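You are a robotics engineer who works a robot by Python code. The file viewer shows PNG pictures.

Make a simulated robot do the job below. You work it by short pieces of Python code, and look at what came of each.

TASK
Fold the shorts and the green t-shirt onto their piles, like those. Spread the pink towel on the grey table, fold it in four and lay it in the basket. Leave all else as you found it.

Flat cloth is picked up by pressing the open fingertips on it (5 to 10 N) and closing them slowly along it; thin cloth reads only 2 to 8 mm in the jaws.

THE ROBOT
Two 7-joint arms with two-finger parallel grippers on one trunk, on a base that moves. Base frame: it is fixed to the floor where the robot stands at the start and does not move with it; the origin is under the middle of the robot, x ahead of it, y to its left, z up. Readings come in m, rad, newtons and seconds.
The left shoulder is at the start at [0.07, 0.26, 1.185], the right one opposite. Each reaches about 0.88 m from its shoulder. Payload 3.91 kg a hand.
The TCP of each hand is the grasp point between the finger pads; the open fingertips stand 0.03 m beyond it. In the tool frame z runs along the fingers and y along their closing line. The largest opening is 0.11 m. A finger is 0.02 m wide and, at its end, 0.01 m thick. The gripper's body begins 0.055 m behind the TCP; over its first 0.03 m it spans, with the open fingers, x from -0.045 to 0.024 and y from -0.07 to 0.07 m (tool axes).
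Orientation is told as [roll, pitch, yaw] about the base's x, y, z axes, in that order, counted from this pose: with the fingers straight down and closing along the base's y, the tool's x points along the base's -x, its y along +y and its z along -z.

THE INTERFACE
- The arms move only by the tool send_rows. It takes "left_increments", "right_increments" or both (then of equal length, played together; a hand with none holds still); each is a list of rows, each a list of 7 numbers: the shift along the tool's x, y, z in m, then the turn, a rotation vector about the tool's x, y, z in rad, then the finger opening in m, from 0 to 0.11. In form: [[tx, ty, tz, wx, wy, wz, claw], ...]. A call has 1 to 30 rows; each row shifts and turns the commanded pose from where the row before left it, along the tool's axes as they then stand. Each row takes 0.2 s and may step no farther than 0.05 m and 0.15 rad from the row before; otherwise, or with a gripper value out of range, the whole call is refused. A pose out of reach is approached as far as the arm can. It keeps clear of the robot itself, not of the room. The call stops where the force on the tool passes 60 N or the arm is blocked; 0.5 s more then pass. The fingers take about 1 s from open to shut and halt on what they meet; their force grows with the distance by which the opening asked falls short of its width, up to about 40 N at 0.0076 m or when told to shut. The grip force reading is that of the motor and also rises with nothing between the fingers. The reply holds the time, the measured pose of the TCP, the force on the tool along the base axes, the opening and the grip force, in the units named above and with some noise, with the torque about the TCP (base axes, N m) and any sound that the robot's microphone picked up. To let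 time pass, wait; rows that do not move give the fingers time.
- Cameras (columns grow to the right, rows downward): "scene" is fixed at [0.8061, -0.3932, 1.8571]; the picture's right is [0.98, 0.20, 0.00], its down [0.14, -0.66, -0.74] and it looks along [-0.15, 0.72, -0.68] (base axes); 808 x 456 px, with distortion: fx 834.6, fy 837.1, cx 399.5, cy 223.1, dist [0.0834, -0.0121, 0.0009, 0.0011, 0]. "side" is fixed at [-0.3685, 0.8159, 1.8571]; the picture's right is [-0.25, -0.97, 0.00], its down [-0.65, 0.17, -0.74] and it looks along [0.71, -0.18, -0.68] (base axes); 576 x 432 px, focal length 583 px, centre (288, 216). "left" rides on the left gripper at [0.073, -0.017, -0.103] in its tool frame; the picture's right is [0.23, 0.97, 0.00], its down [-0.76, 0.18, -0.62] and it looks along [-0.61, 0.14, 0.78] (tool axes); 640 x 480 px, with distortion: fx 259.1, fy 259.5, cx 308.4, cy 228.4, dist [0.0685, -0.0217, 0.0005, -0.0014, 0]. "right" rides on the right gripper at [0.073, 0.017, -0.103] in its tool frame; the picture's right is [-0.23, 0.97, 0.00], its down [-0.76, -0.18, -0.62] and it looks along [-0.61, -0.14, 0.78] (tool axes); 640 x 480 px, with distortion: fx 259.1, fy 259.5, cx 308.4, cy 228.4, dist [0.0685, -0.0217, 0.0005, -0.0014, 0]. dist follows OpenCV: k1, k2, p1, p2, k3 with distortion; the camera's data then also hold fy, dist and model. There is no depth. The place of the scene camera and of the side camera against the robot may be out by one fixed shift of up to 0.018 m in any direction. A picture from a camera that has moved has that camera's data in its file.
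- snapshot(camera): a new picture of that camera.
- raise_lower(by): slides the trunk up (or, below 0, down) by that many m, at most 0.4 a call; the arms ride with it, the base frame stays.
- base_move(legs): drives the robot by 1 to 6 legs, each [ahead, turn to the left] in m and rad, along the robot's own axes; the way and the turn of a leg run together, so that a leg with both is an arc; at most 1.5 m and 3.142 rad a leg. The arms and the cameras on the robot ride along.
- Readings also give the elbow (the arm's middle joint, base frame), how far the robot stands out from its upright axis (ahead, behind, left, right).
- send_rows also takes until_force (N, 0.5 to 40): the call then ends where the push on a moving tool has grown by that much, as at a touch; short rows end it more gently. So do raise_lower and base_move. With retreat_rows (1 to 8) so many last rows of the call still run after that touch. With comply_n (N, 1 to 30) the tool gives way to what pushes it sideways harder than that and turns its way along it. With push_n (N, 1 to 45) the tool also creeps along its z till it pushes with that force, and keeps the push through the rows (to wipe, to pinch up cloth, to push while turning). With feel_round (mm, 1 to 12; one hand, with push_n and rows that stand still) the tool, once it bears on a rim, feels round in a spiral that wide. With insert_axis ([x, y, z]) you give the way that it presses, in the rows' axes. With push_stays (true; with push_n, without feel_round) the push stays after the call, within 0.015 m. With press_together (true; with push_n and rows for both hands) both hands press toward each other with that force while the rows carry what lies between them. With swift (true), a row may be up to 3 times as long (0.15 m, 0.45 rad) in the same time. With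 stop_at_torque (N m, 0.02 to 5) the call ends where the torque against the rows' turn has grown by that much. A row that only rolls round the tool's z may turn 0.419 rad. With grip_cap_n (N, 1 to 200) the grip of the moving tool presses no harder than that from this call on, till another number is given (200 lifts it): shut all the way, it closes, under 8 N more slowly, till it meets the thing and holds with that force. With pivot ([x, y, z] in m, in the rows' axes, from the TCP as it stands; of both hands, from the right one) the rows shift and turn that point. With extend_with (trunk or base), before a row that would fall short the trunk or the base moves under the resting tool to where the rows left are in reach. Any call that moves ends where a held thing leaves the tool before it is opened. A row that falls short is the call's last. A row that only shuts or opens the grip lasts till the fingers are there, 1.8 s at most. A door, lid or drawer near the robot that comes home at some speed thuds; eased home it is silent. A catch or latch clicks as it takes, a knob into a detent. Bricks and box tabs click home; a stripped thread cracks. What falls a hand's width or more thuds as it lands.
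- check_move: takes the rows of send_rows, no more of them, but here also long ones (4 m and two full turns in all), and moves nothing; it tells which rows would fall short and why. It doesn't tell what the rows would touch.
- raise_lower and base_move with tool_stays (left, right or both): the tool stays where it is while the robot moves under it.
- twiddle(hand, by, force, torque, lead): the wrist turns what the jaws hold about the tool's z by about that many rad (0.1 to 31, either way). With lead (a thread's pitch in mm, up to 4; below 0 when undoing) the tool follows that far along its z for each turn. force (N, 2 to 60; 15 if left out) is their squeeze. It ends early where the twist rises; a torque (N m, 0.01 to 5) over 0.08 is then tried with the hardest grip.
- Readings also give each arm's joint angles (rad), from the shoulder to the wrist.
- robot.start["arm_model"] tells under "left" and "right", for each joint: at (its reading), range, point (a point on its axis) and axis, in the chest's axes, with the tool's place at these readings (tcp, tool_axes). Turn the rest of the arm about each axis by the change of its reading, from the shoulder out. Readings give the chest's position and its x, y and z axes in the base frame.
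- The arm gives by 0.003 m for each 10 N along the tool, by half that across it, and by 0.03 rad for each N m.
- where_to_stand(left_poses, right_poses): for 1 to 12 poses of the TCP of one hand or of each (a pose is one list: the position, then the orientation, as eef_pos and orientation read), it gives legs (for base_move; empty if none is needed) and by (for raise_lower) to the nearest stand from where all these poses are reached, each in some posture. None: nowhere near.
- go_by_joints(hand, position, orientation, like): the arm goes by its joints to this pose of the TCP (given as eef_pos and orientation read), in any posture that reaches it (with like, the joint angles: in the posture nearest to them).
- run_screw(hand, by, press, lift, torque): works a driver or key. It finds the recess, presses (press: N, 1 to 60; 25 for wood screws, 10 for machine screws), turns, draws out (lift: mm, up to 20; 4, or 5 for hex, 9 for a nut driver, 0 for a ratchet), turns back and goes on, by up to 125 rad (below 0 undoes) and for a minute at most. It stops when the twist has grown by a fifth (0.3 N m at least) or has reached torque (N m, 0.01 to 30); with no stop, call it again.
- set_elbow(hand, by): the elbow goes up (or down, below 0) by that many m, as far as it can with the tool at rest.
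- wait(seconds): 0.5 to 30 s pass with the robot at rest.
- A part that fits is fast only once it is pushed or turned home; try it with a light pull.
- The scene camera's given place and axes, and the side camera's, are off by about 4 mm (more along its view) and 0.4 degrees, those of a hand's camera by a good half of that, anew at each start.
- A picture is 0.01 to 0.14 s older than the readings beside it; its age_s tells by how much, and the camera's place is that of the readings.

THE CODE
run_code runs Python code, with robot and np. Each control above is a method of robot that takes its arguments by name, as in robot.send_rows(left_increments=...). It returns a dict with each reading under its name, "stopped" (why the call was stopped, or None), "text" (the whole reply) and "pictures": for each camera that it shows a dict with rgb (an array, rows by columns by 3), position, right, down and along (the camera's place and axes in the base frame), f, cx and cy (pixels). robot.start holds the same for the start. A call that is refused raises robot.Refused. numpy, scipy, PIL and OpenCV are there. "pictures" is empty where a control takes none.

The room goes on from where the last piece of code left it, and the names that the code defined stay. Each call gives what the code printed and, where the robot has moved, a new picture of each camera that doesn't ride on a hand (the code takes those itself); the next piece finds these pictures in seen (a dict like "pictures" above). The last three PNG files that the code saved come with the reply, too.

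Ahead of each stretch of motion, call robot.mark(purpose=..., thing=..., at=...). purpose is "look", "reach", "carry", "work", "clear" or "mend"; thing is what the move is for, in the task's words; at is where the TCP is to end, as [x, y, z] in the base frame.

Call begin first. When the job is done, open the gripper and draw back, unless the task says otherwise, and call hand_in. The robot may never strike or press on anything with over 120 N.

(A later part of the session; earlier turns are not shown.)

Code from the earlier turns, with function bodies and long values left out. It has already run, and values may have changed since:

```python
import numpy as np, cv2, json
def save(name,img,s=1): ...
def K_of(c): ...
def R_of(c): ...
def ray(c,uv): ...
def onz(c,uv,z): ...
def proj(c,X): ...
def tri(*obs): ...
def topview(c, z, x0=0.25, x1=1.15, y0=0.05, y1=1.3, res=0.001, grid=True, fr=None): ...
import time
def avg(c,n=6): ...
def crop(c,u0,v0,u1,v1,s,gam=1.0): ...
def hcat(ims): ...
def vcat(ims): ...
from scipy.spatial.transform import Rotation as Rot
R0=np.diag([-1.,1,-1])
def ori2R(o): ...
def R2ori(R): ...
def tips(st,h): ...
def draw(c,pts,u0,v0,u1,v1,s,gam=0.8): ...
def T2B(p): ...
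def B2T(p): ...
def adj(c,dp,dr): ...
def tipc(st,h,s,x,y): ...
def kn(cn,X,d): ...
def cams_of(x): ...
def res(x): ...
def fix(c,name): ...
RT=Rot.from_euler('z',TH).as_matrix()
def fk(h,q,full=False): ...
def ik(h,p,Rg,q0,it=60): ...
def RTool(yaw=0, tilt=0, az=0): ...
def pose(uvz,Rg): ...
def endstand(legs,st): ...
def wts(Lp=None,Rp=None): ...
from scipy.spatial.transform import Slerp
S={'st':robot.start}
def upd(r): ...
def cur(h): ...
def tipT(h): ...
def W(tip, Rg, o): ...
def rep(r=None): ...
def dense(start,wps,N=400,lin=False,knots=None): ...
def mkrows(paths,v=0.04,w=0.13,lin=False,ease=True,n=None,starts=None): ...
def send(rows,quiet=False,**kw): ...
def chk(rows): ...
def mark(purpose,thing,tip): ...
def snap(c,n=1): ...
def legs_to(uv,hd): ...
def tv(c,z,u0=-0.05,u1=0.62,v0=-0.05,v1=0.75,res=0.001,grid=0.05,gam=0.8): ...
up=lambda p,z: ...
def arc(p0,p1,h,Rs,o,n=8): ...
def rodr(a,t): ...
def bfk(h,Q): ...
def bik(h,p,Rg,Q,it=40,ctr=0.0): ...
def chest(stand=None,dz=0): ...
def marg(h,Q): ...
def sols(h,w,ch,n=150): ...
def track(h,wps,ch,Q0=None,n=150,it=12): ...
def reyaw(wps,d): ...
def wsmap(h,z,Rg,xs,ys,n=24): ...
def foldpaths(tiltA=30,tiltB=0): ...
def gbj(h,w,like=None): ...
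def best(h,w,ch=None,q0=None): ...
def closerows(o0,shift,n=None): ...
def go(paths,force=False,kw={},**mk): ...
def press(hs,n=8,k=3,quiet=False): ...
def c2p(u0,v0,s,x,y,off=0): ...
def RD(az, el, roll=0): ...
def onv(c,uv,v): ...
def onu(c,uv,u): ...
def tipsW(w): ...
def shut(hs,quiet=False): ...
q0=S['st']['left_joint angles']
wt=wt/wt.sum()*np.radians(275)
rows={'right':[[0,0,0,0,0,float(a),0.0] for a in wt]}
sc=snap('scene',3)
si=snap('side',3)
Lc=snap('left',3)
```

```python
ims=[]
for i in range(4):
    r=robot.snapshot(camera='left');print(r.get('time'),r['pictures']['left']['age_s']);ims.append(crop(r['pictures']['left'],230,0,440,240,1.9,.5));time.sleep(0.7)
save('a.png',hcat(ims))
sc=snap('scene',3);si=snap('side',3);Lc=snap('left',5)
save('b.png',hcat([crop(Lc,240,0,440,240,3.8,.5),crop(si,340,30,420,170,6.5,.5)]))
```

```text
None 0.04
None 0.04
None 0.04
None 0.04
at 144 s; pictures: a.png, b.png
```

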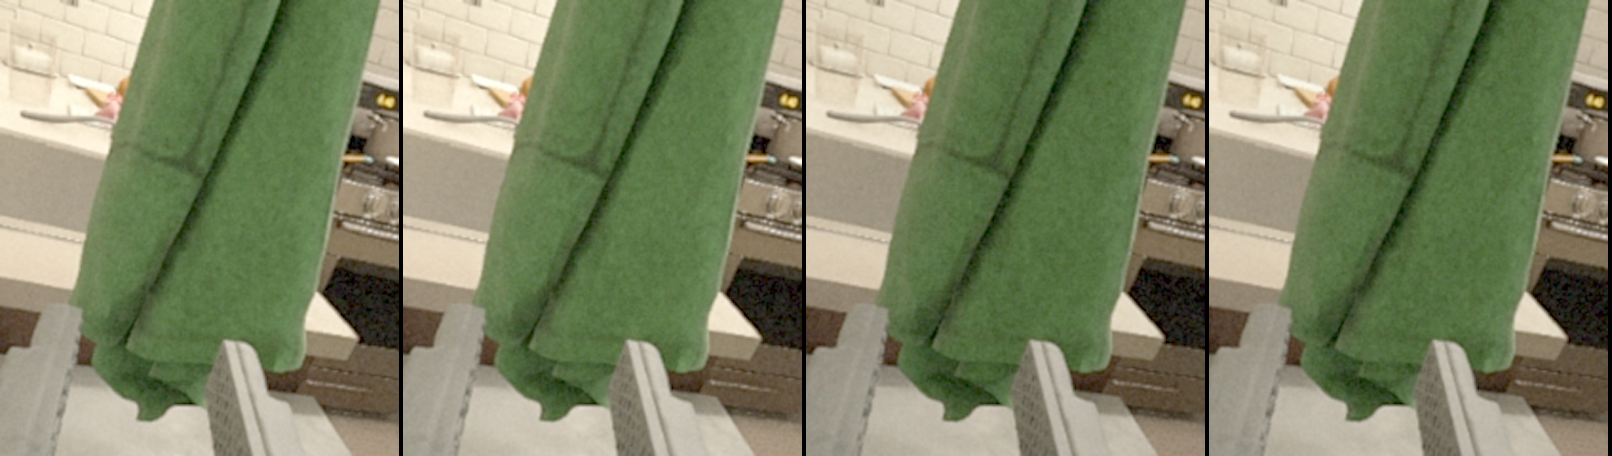

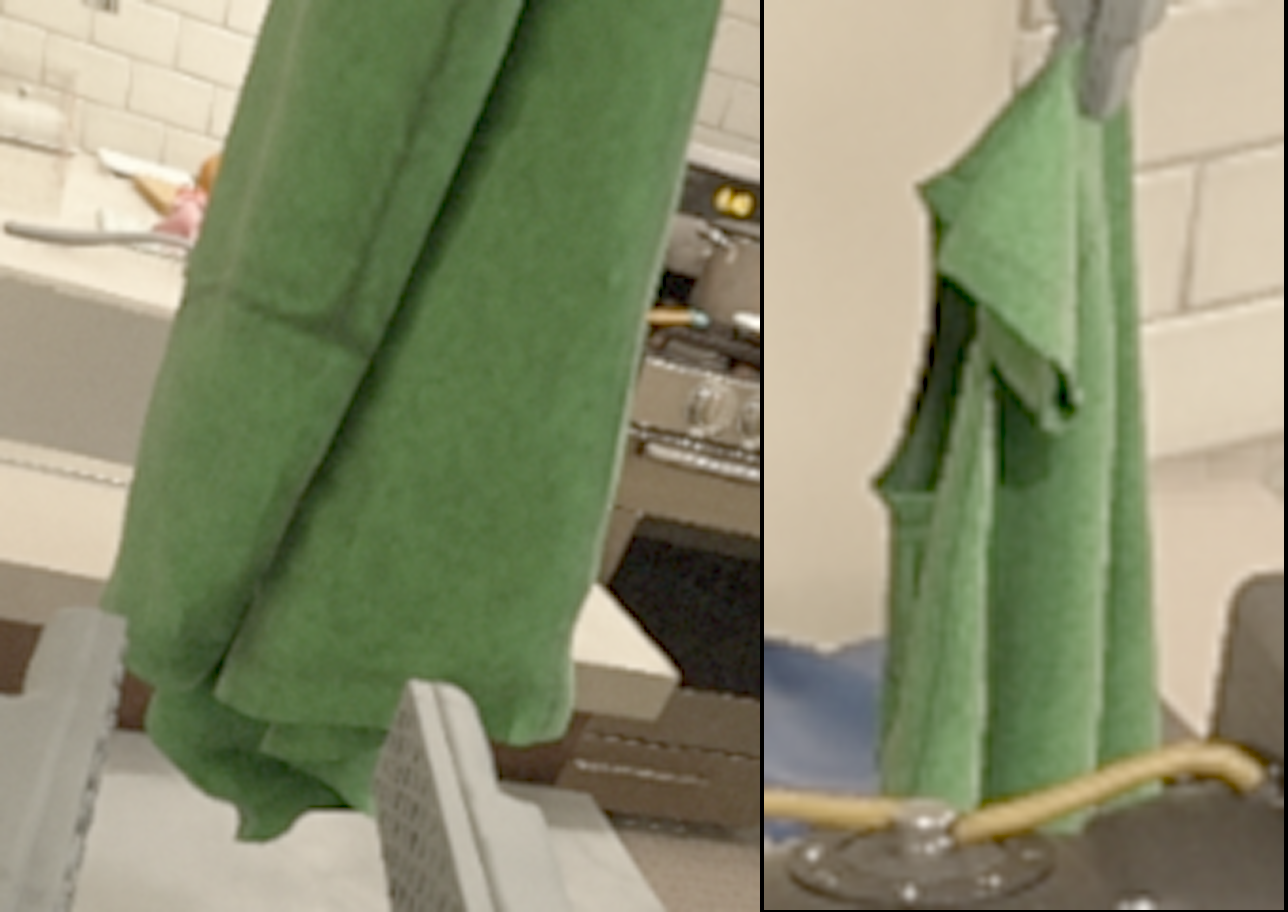

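```python
def tri_line(c1,uv1,c2,pa,pb):
    o,d=ray(c1,uv1);o2,a=ray(c2,pa);_,b=ray(c2,pb);n=np.cross(a,b);return o+d*((o2-o)@n)/(d@n)
sa=lambda x,y:c2p(340,30,6.5,x,y,764);la=lambda x,y:c2p(240,0,3.8,x,y)
for n,uv,pa,pb in[('seam x shoulder seam',la(338,335),sa(893,520),sa(888,720)),('edge',la(370,358),sa(910,520),sa(903,700)),('shoulder seam top',la(465,5),sa(893,520),sa(888,720))]:
    X=tri_line(Lc,uv,si,pa,pb);print(n,B2T(X),(proj(si,X)[0]+.5-[340,30])*6.5+[764,0],(proj(sc,X)[0]+.5-[360,120])*3.6+[820,0])
X=tri_line(Lc,la(188,292),sc,c2p(360,120,3.6,1137,450,820),c2p(360,120,3.6,1158,650,820));print('left silhouette',B2T(X))
X,e=tri((Lc,la(560,735)),(sc,c2p(360,120,3.6,862,585,820)));print(B2T(X),e)
X,e=tri((Lc,la(105,600)),(sc,c2p(360,120,3.6,1173,835,820)));print(B2T(X),e)
```

```text
seam x shoulder seam [0.2733 0.2083 1.0809] [889.6834 663.8122] [1085.2205  483.264 ]
edge [0.2641 0.207  1.0777] [903.9038 683.8962] [1059.8688  490.7759]
shoulder seam top [0.2668 0.2156 1.1386] [892.8066 538.9599] [1072.6163  351.3654]
left silhouette [0.3016 0.139  1.0705]
[0.187  0.2288 0.9998] [0.0009, 0.0009]
[0.3119 0.1346 0.9744] [0.0004, 0.0004]
at 144 s; pictures: none, as the robot has not moved
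```

```python
RH=RD(-62,0);d=RT.T@RH[:,2];E=np.array([0.267,0.206,1.068])
mark('reach','green t-shirt',E+0.022*d)
go({'left':[W(E-0.07*d,RD(-70,0),0.034),W(E-0.012*d,RH,0.03)]},v=0.03)
Lc=snap('left',4);si=snap('side',3)
save('a.png',hcat([draw(Lc,tipsW(W(E+0.022*d,RH,0.03)),220,40,420,280,3.8,.5),crop(si,330,80,420,180,8,.5)]))
```

```text
check(8 rows,/1): every row is in reach
t 146.5 stopped None base [-0.2693  0.1975] -9.2 chest z 1.3014
  left tip [0.2616 0.2164 1.0675] ori [-90.3  89.8  27.7] F [-0.3, -0.2, 0.4] open 0.0293 grip 0.1 elb [0.11 0.68 1.19] q [ 1.16  0.9  -2.03  2.11  0.68 -0.13 -2.18]
  right tip [0.2449 0.175  1.3054] ori [ -8.1   0.8 124.8] F [-0.2, 0.0, -0.2] open 0.0023 grip 40.2 elb [ 0.01 -0.02  1.58] q [ 2.48 -0.18 -2.06  1.32 -1.01  0.92  0.84]
  # left joints allow a turn about the tool's z of: [0.873, -5.236]
at 147 s; pictures: scene, side, a.png
```

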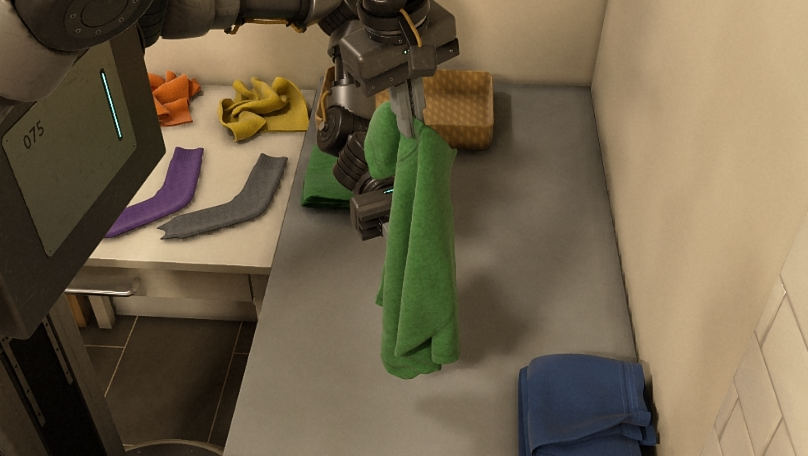

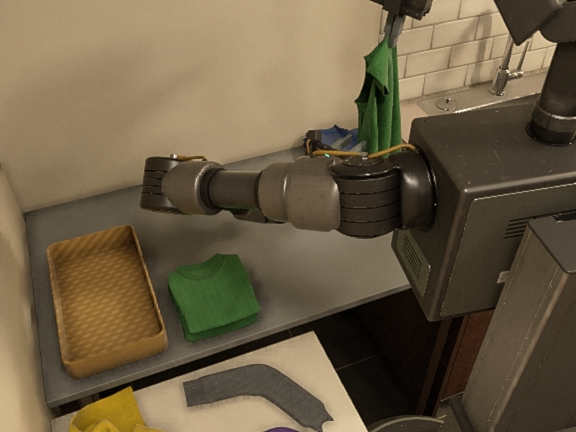

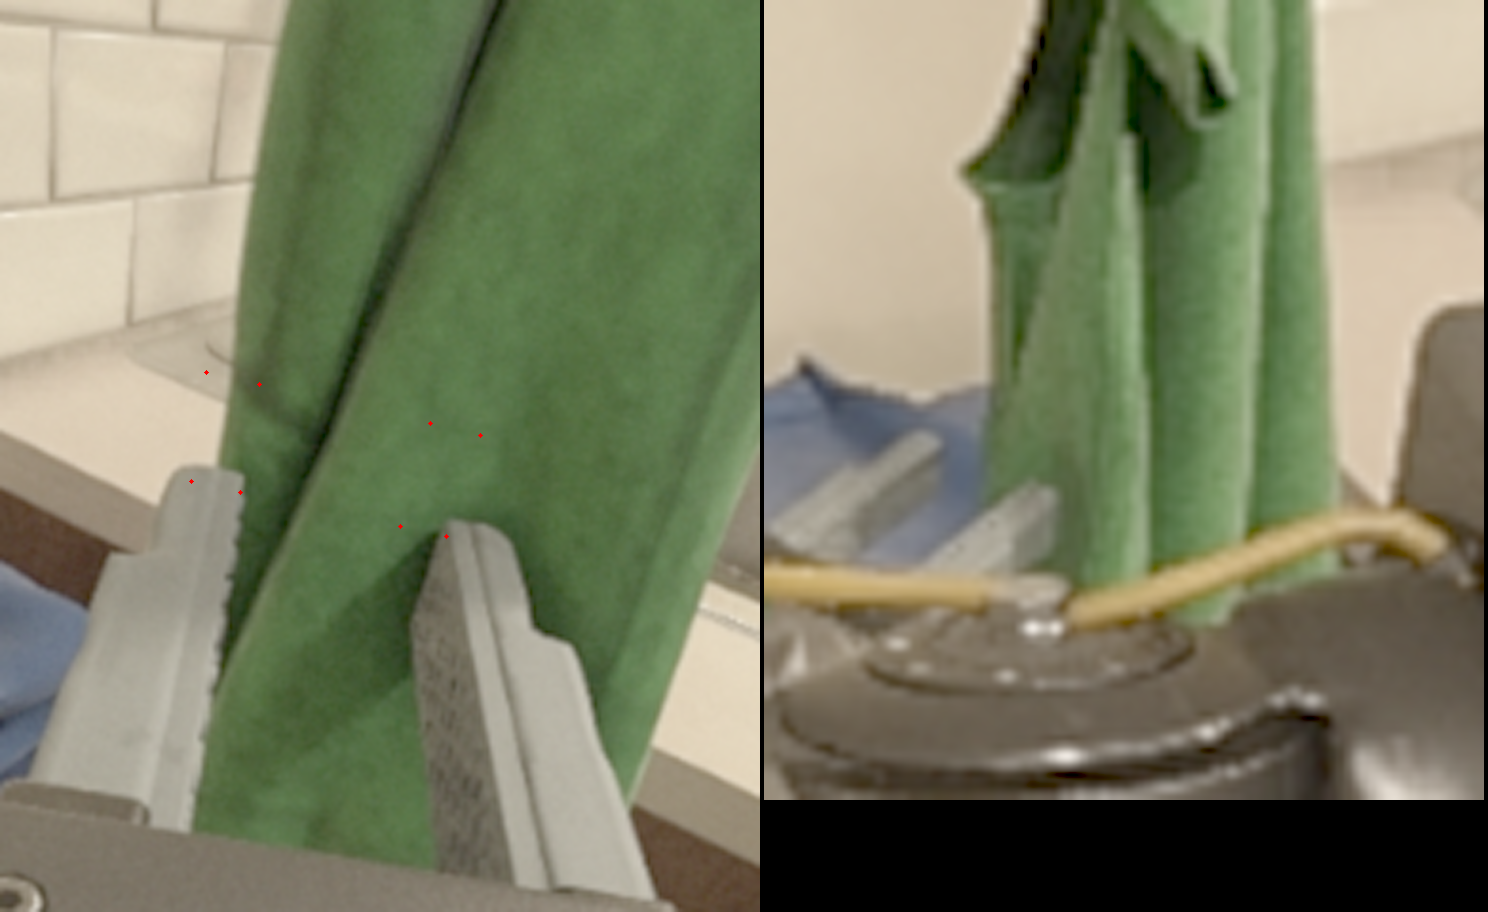

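```python
RH=RD(-78,0);d=RT.T@RH[:,2];E2=np.array([0.268,0.213,1.128])
go({'left':[W((0.262,0.232,1.09),RD(-70,0),0.028),W(E2-0.014*d,RH,0.026)]},v=0.02)
time.sleep(1.5)
Lc=snap('left',4);si=snap('side',3)
save('a.png',hcat([draw(Lc,tipsW(W(E2+0.018*d,RH,0.026)),220,40,420,280,3.8,.5),draw(si,tipsW(W(E2+0.018*d,RH,0.026)),330,80,420,180,8,.5)]))
```

```text
check(5 rows,/1): every row is in reach
t 148.7 stopped None base [-0.2693  0.1975] -9.2 chest z 1.3014
  left tip [0.2648 0.2267 1.1281] ori [-131.4   89.8  -29.4] F [-0.4, -0.3, 0.3] open 0.0265 grip 0.1 elb [0.11 0.7  1.25] q [ 1.39  0.99 -2.    2.04  0.42  0.21 -1.92]
  right tip [0.2447 0.1752 1.3055] ori [ -8.1   0.8 124.7] F [0.0, 0.2, 0.1] open 0.0023 grip 40.5 elb [ 0.01 -0.02  1.58] q [ 2.48 -0.18 -2.06  1.32 -1.01  0.92  0.84]
  # left joints allow a turn about the tool's z of: [1.047, -4.887]
at 150 s; pictures: scene, side, a.png
```

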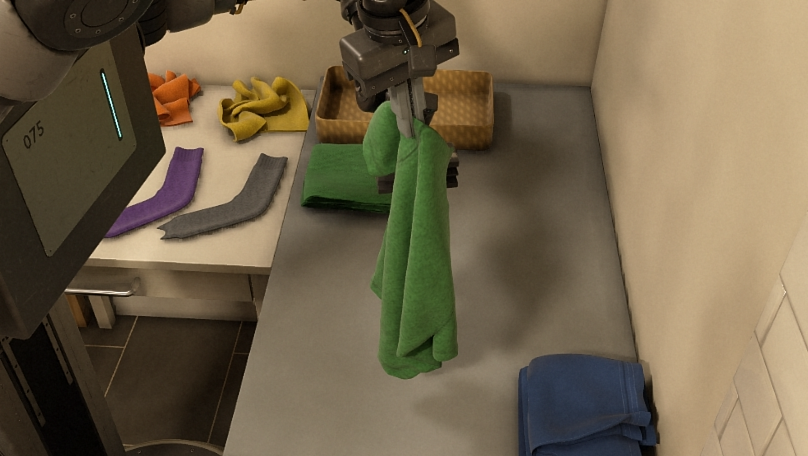

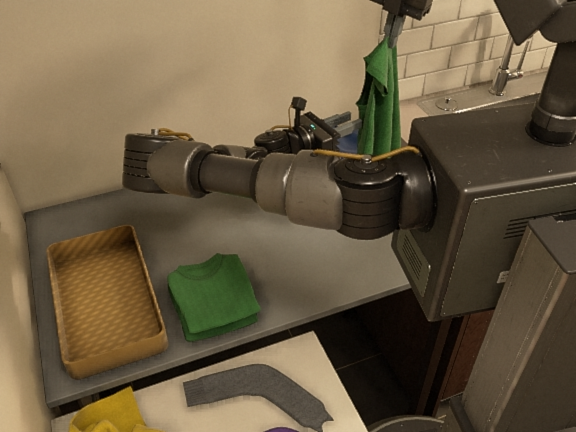

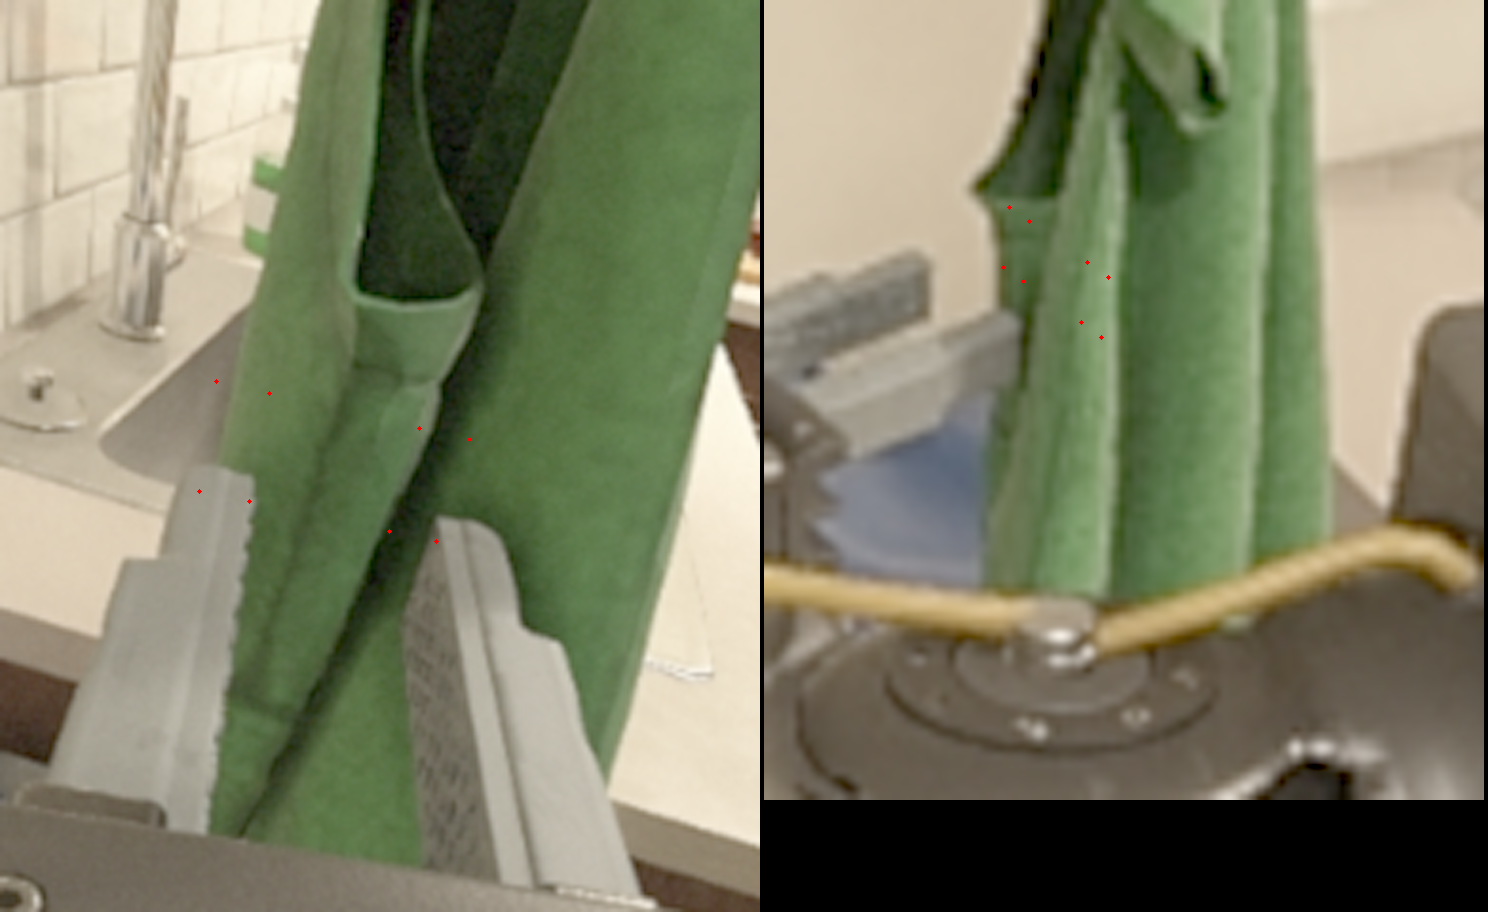

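```python
lf=np.array([-d[1],d[0],0]);print(lf)
G1=E2+0.019*d+0.003*lf;G2=G1+np.array([0.001,-0.007,-0.052])
go({'left':[W(G1,RH,0.032),W(G2,RH,0.030)]},v=0.013)
time.sleep(1)
Lc=snap('left',4);si=snap('side',3)
save('a.png',hcat([crop(Lc,220,40,420,280,3.8,.5),crop(si,330,80,420,180,8,.5)]))
```

```text
[0.9781 0.2079 0.    ]
check(8 rows,/1): every row is in reach
t 152.4 stopped None base [-0.2693  0.1975] -9.2 chest z 1.3011
  left tip [0.2757 0.1887 1.0751] ori [-173.6   89.9  -71.7] F [-0.2, -0.2, 0.3] open 0.0285 grip 0.0 elb [0.14 0.66 1.21] q [ 1.28  0.84 -2.01  1.9   0.5   0.2  -1.96]
  right tip [0.2451 0.175  1.3052] ori [ -8.1   0.8 124.7] F [0.2, 0.0, -0.3] open 0.0023 grip 40.0 elb [ 0.01 -0.02  1.58] q [ 2.48 -0.18 -2.06  1.31 -1.01  0.92  0.84]
  # left joints allow a turn about the tool's z of: [1.047, -5.061]
at 153 s; pictures: scene, side, a.png
```

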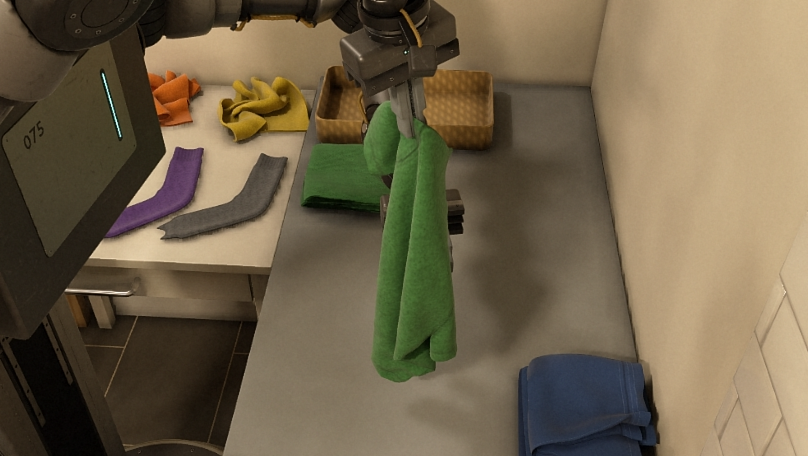

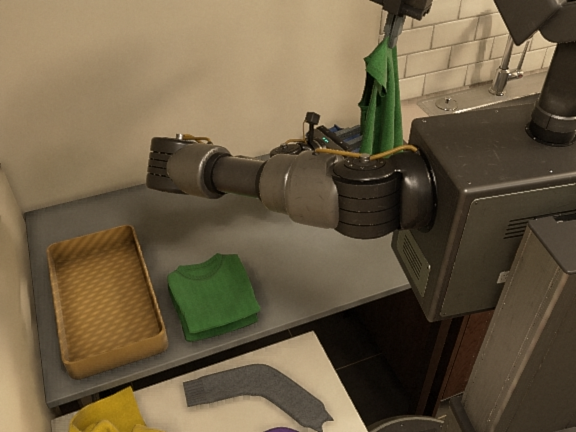

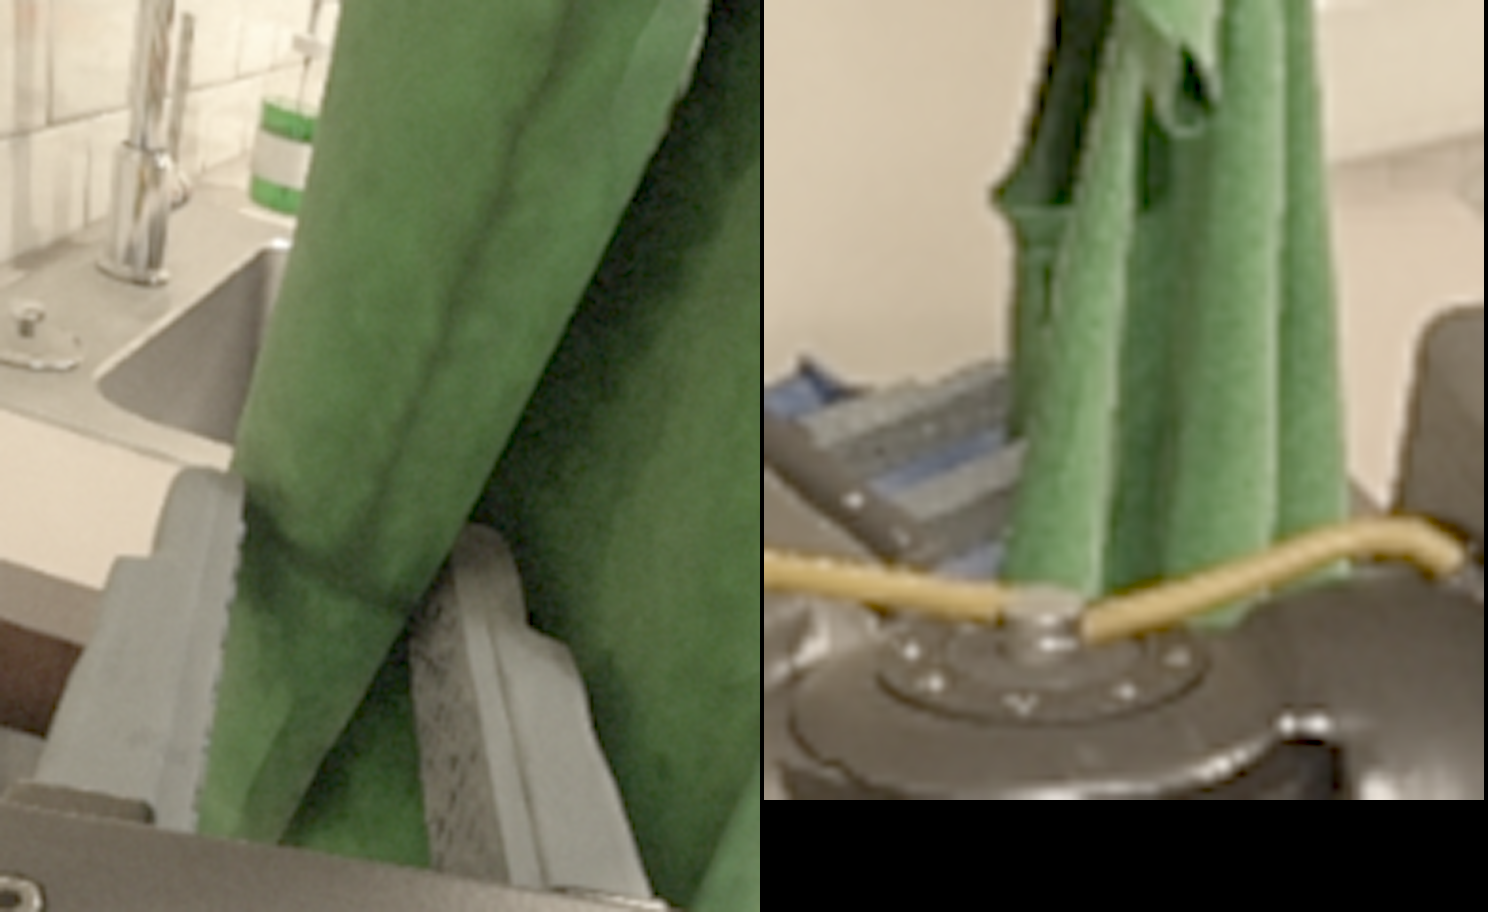

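```python
go({'left':[W(G2+0.005*d+[0,0,-0.008],RH,0.024)]},v=0.006,ease=False)
shut(['left'])
Lc=snap('left',3)
save('a.png',crop(Lc,220,40,420,280,3.8,.5))
```

```text
check(2 rows,/1): every row is in reach
t 153.8 stopped None base [-0.2693  0.1975] -9.2 chest z 1.3013
  left tip [0.2769 0.1828 1.0686] ori [-8.2 89.6 93.7] F [-0.2, -0.1, 0.4] open 0.0222 grip 0.1 elb [0.14 0.65 1.21] q [ 1.28  0.82 -2.02  1.88  0.5   0.19 -1.96]
  right tip [0.2452 0.175  1.3052] ori [ -8.1   0.8 124.8] F [0.1, 0.1, -0.2] open 0.0023 grip 40.5 elb [ 0.01 -0.02  1.58] q [ 2.48 -0.18 -2.06  1.31 -1.01  0.92  0.84]
  # left joints allow a turn about the tool's z of: [1.047, -5.061]
t 159.0 stopped None base [-0.2693  0.1975] -9.2 chest z 1.3013
  left tip [0.2772 0.183  1.0685] ori [-3.7 89.6 98.6] F [-0.2, -0.2, 0.4] open 0.0027 grip 11.0 elb [0.14 0.65 1.21] q [ 1.27  0.82 -2.02  1.88  0.5   0.18 -1.96]
  right tip [0.2451 0.175  1.3052] ori [ -8.1   0.8 124.7] F [0.0, 0.0, -0.4] open 0.0023 grip 39.9 elb [ 0.01 -0.02  1.58] q [ 2.48 -0.18 -2.06  1.32 -1.01  0.92  0.84]
  # left joints allow a turn about the tool's z of: [1.047, -5.061]
at 159 s; pictures: scene, side, a.png
```

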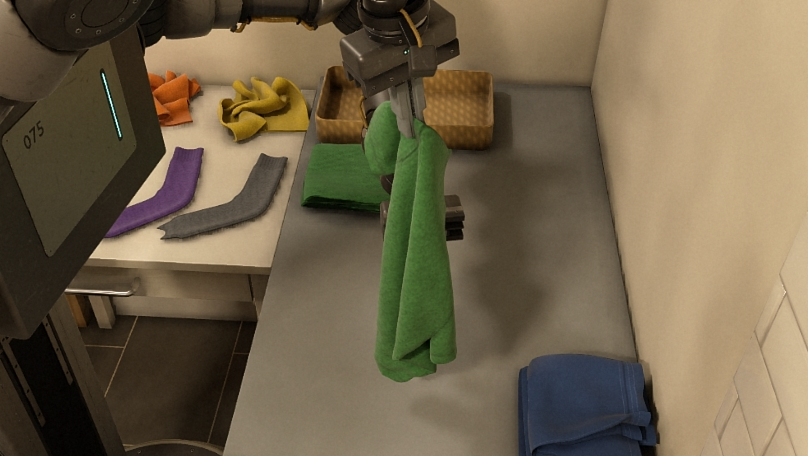

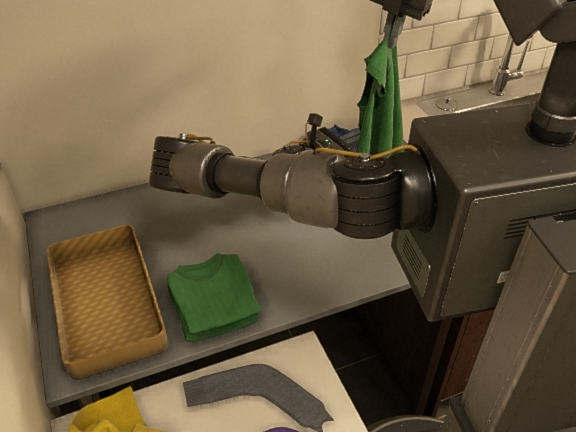

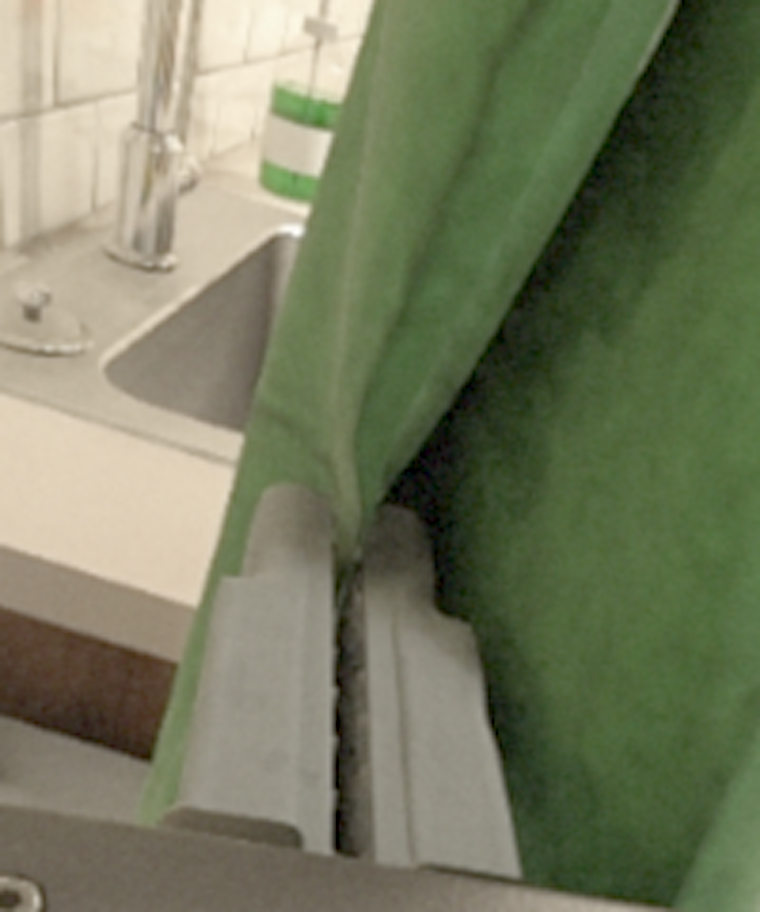

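```python
mark('work','green t-shirt',(0.27,0.44,1.25))
r=upd(robot.base_move(legs=[[0.0,float(np.radians(21))]]));rep()
pr,pl=tipT('right'),tipT('left');rel0=pl-pr;print(rel0,np.linalg.norm(rel0))
Rr0,Rl0=cur('right')[1],cur('left')[1]
Rr1,Rl1=RTool(270,20,90),RTool(90,20,-90)
sr=Slerp([0,1],Rot.from_matrix([Rr0,Rr1]));sl=Slerp([0,1],Rot.from_matrix([Rl0,Rl1]))
pr1=np.array([0.27,0.215,1.25]);rel1=np.array([0,0.228,0])
paths={'right':[],'left':[]}
for t in np.linspace(0,1,7)[1:]:
    p=pr+(pr1-pr)*t;rel=rel0*(1-t)+rel1*t;rel*=(0.232-0.03*np.sin(np.pi*t))/np.linalg.norm(rel) if t<1 else 1
    paths['right'].append(W(p,sr(t).as_matrix(),0));paths['left'].append(W(p+rel,sl(t).as_matrix(),0))
print([np.degrees(Rot.from_matrix(RT.T@w[1]@R0.T).as_euler('xyz'))[2].round() for w in paths['right']])
go(paths,w=0.13)
time.sleep(2)
sc=snap('scene',2);si=snap('side',2);Lc=snap('left',2);Rc=snap('right',2)
save('a.png',hcat([crop(Lc,0,0,640,330,1.3,.6),crop(Rc,0,0,640,330,1.3,.6)]))
```

```text
t 160.8 stopped None base [-0.2711  0.196 ] 12.0 chest z 1.3013
  left tip [0.2448 0.3804 1.0688] ori [ -5.1  89.5 118.5] F [-0.1, -0.4, 0.3] open 0.0027 grip 11.1 elb [-0.05  0.77  1.21] q [ 1.27  0.82 -2.01  1.88  0.5   0.18 -1.96]
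  right tip [0.2185 0.3608 1.3049] ori [ -8.    0.7 146.4] F [0.6, -0.1, -0.6] open 0.0023 grip 40.0 elb [0.07 0.1  1.58] q [ 2.48 -0.18 -2.06  1.31 -1.01  0.92  0.83]
[ 0.0263  0.0196 -0.2361] 0.23832434898146135
[np.float64(166.0), np.float64(-174.0), np.float64(-153.0), np.float64(-133.0), np.float64(-112.0), np.float64(-90.0)]
check(18 rows,/1): every row is in reach
t 165.2 stopped None base [-0.2711  0.196 ] 12.0 chest z 1.3016
  left tip [0.2689 0.4446 1.2503] ori [ 0.1 20.2 89.9] F [-0.1, -0.2, -0.2] open 0.0027 grip 11.4 elb [0.   0.61 1.54] q [ 2.31  0.3  -2.26  1.41 -0.84  0.97 -2.05]
  right tip [0.2689 0.2167 1.2504] ori [  0.   19.9 -90. ] F [0.3, 0.3, 0.0] open 0.0023 grip 40.1 elb [ 0.12 -0.1   1.56] q [ 2.42  0.35 -2.22  1.76 -0.68  0.68 -1.32]
  # left joints allow a turn about the tool's z of: [1.222, -5.236]
  # right joints allow a turn about the tool's z of: [4.538, -1.745]
at 168 s; pictures: scene, side, a.png
```

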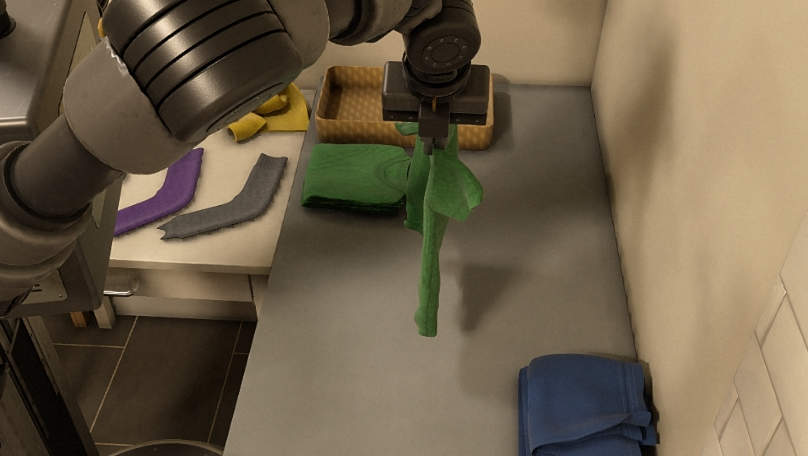

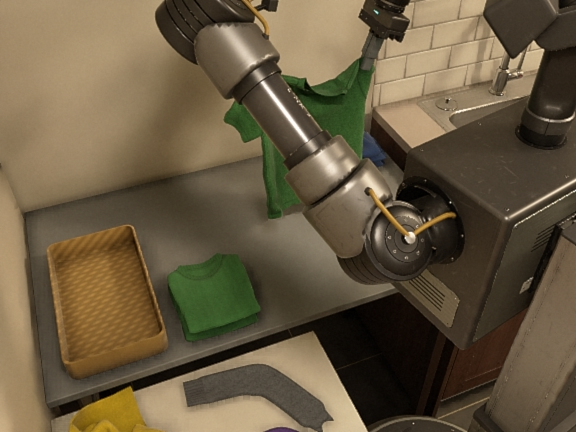

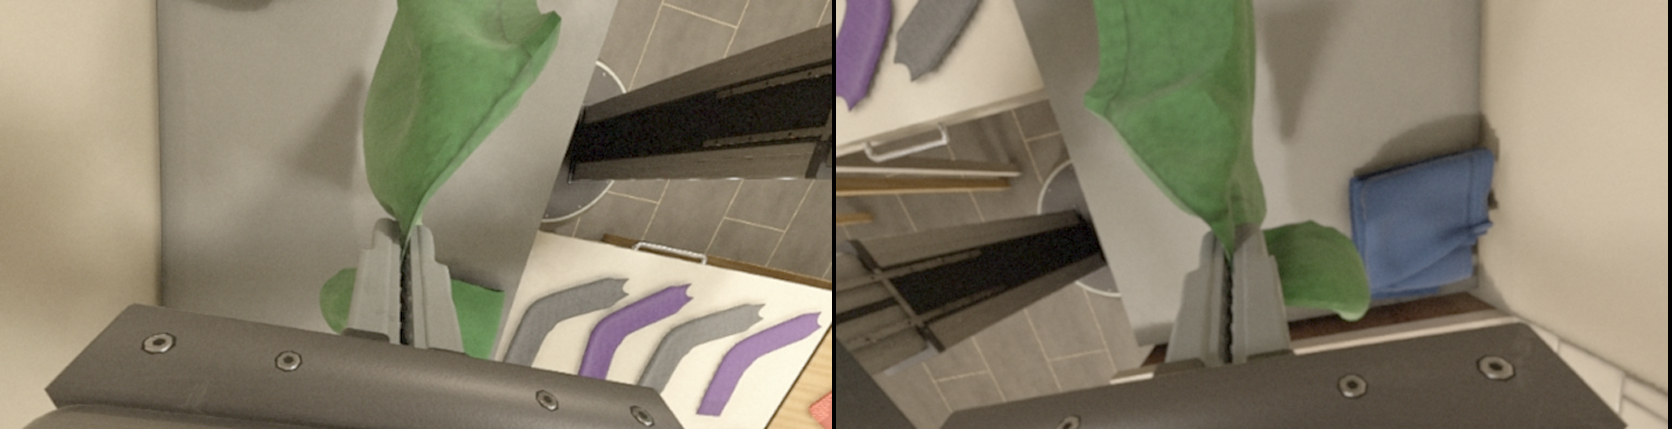

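```python
sc=snap('scene',4);si=snap('side',4);Lc=snap('left',4);Rc=snap('right',4);LW=Lc
save('a.png',hcat([crop(si,210,40,400,230,5,.55),crop(sc,380,110,500,350,4,.55)]))
save('b.png',hcat([Lc['rgb'],Rc['rgb']]),1.3)
print('hem L',onu(si,(269,218),0.27),'hem R',onu(sc,(428,336),0.27),onv(sc,(428,336),0.2),'sleeve L',onu(si,(224,120),0.27),onu(si,(243,141),0.27))
print(B2T(onz(Lc,(632,315),0.75)))
```

```text
hem L [0.27   0.4376 0.8888] hem R [0.27   0.2382 0.8779] [0.2706 0.2    0.9239] sleeve L [0.27   0.5288 1.1929] [0.27   0.4912 1.1309]
[-0.8981  0.7173  0.75  ]
at 168 s; pictures: a.png, b.png
```

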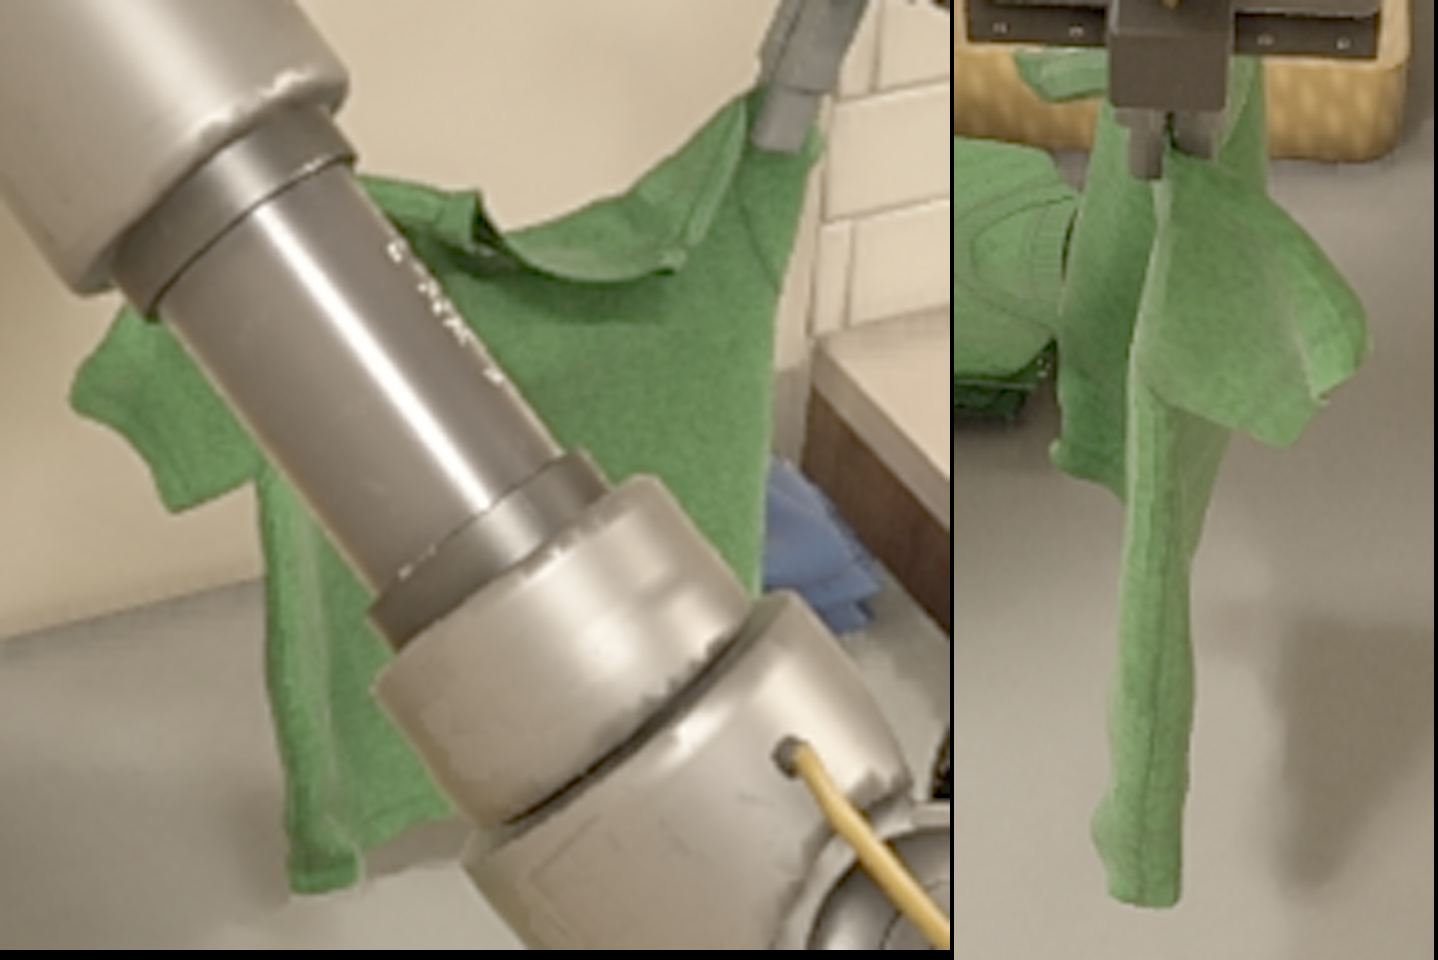

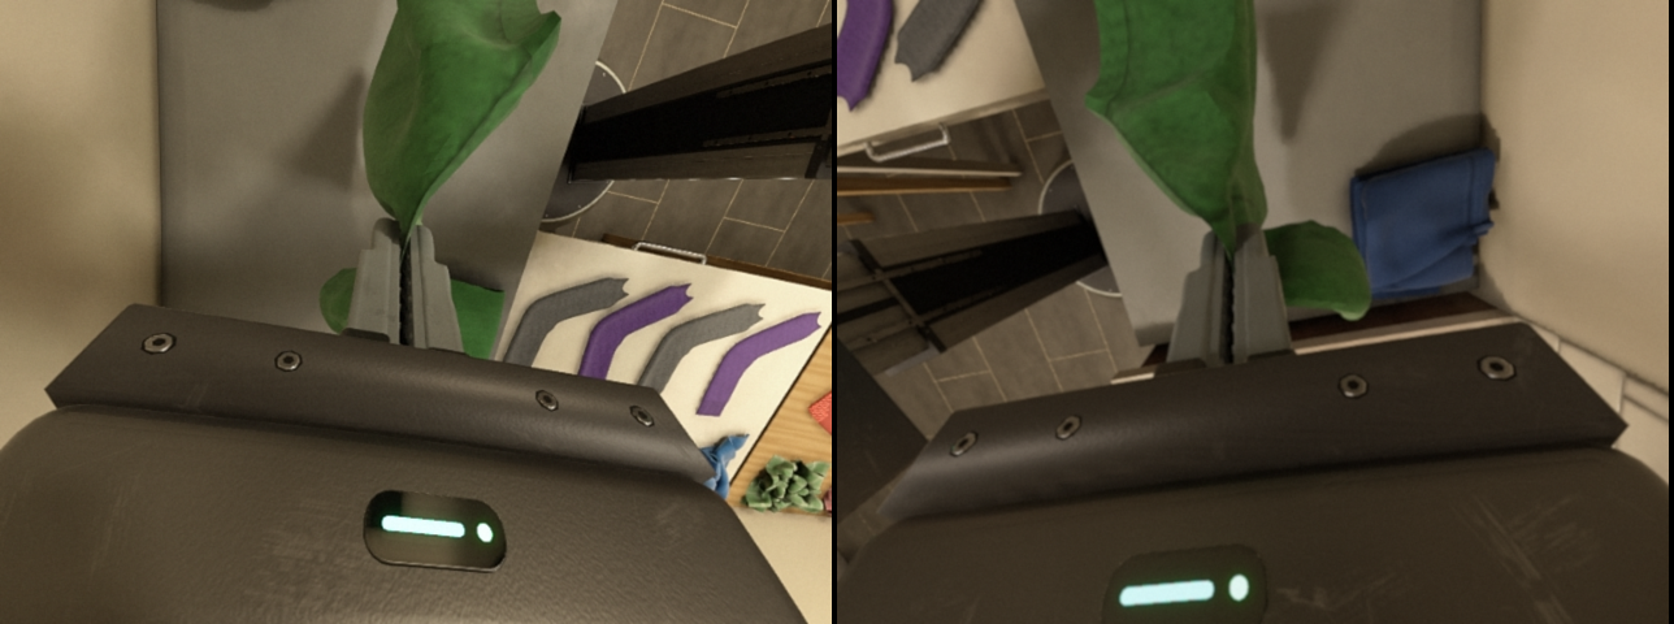

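```python
def Rmul(Rg,yaw=0,fwd=0):
    return RT@Rot.from_euler('z',yaw,degrees=True).as_matrix()@Rot.from_euler('y',-fwd,degrees=True).as_matrix()@RT.T@Rg
AX=12;ea=np.array([np.cos(np.radians(AX)),np.sin(np.radians(AX)),0]);eb=np.array([-ea[1],ea[0],0]);C0=np.array([0.06,0.286,0])
def both(s,z,span,fwd,o=0):
    c=C0+s*ea+[0,0,z]
    return W(c+eb*span/2,Rmul(RTool(90,20,-90),AX,fwd),o),W(c-eb*span/2,Rmul(RTool(270,20,90),AX,fwd),o)
def bp(L_): return {'left':[both(*a)[0] for a in L_],'right':[both(*a)[1] for a in L_]}
out=[(0.33,1.245,0.24,20),(0.41,1.215,0.246,30)]
lay=[(0.385,1.17,0.246,30),(0.29,1.09,0.246,27),(0.18,1.0,0.246,22),(0.07,0.925,0.246,16),(-0.008,0.885,0.246,10),(0.002,0.85,0.246,10)]
chk(mkrows(bp(out+lay)))
mark('work','green t-shirt',C0+eb*0.123+[0,0,0.85])
go(bp(out),v=0.03)
time.sleep(1.5)
sc=snap('scene',2);si=snap('side',2);Lc=snap('left',2);Rc=snap('right',2)
save('a.png',hcat([crop(Lc,0,0,640,330,1.3,.6),crop(Rc,0,0,640,330,1.3,.6)]))
```

```text
check(21 rows,/1): every row is in reach
check(9 rows,/1): every row is in reach
t 170.0 stopped None base [-0.2711  0.196 ] 12.0 chest z 1.3014
  left tip [0.4352 0.4917 1.2155] ori [-31.5  17.1  91.7] F [-0.4, -0.3, 0.0] open 0.0027 grip 11.4 elb [0.04 0.63 1.47] q [ 2.1   0.32 -2.2   1.23 -0.66  0.39 -2.08]
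  right tip [0.4864 0.2507 1.2152] ori [ 31.4  17.3 -67.5] F [0.0, -0.1, 0.3] open 0.0023 grip 40.0 elb [ 0.19 -0.04  1.47] q [ 2.1   0.25 -2.19  1.21 -0.66  0.38 -2.02]
  # left joints allow a turn about the tool's z of: [1.047, -5.585]
  # right joints allow a turn about the tool's z of: [5.585, -1.222]
at 173 s; pictures: scene, side, a.png
```

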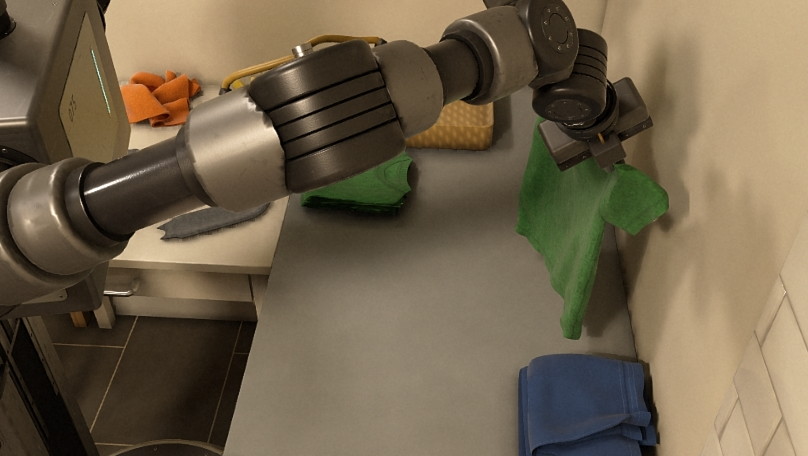

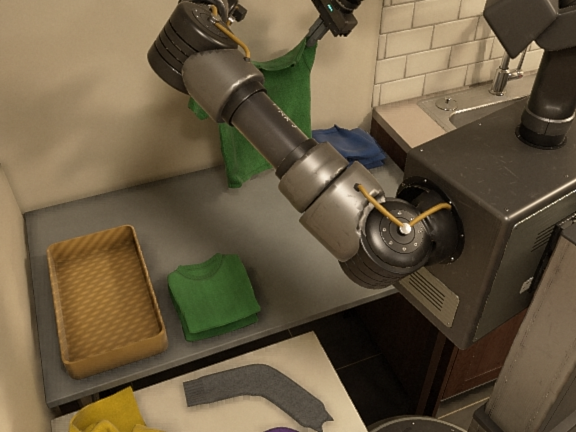

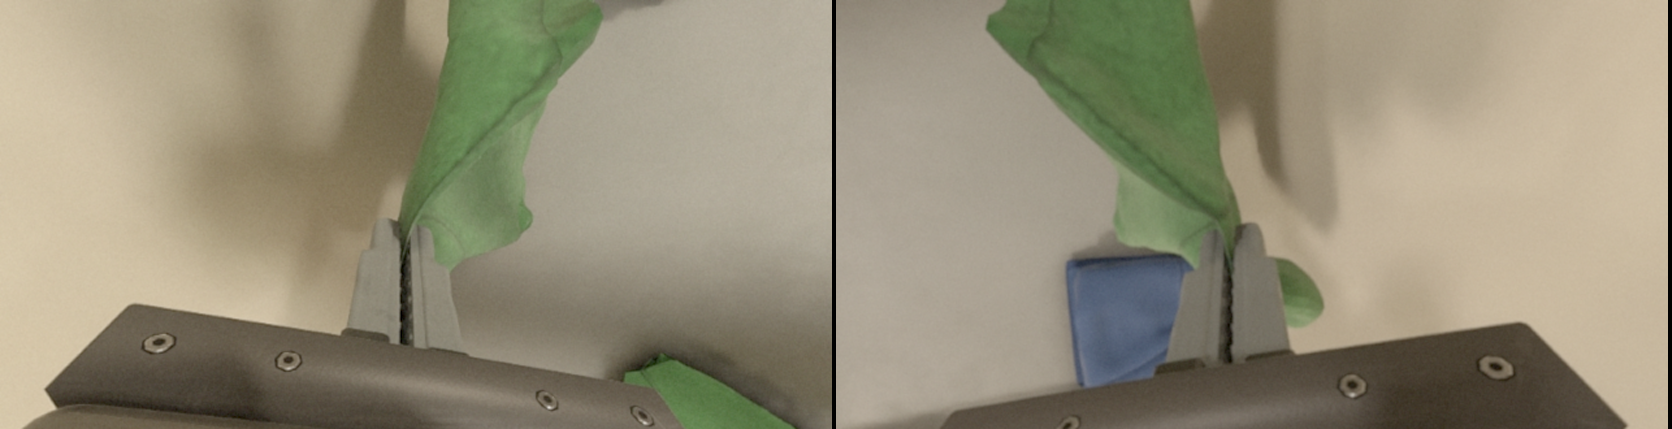

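```python
lay=[(0.385,1.17,0.25,30),(0.29,1.09,0.252,27),(0.18,1.0,0.253,22),(0.07,0.925,0.253,16),(-0.006,0.888,0.253,12)]
go(bp(lay),v=0.03)
time.sleep(0.5)
sc=snap('scene',2);si=snap('side',2);Lc=snap('left',2);Rc=snap('right',2)
save('a.png',hcat([crop(Lc,0,0,640,330,1.3,.6),crop(Rc,0,0,640,330,1.3,.6)]))
save('b.png',tv(sc,0.845,-0.05,0.55,0.0,0.62,res=.0007,gam=.6))
```

```text
check(19 rows,/1): every row is in reach
t 177.1 stopped None base [-0.2711  0.196 ] 12.0 chest z 1.3011
  left tip [0.0291 0.4083 0.8864] ori [-12.8  19.4  97.8] F [-0.1, -0.4, -0.1] open 0.0027 grip 11.1 elb [0.02 0.72 1.25] q [ 1.46  0.6  -2.2   2.42 -0.7  -0.78 -1.74]
  right tip [0.0812 0.1621 0.8866] ori [ 13.   19.3 -74. ] F [-0.3, -0.5, 0.1] open 0.0023 grip 39.7 elb [ 0.22 -0.1   1.25] q [ 1.47  0.42 -2.19  2.39 -0.77 -0.81 -1.53]
  # left joints allow a turn about the tool's z of: [1.222, -4.712]
  # right joints allow a turn about the tool's z of: [4.538, -1.396]
at 178 s; pictures: scene, side, a.png, b.png
```

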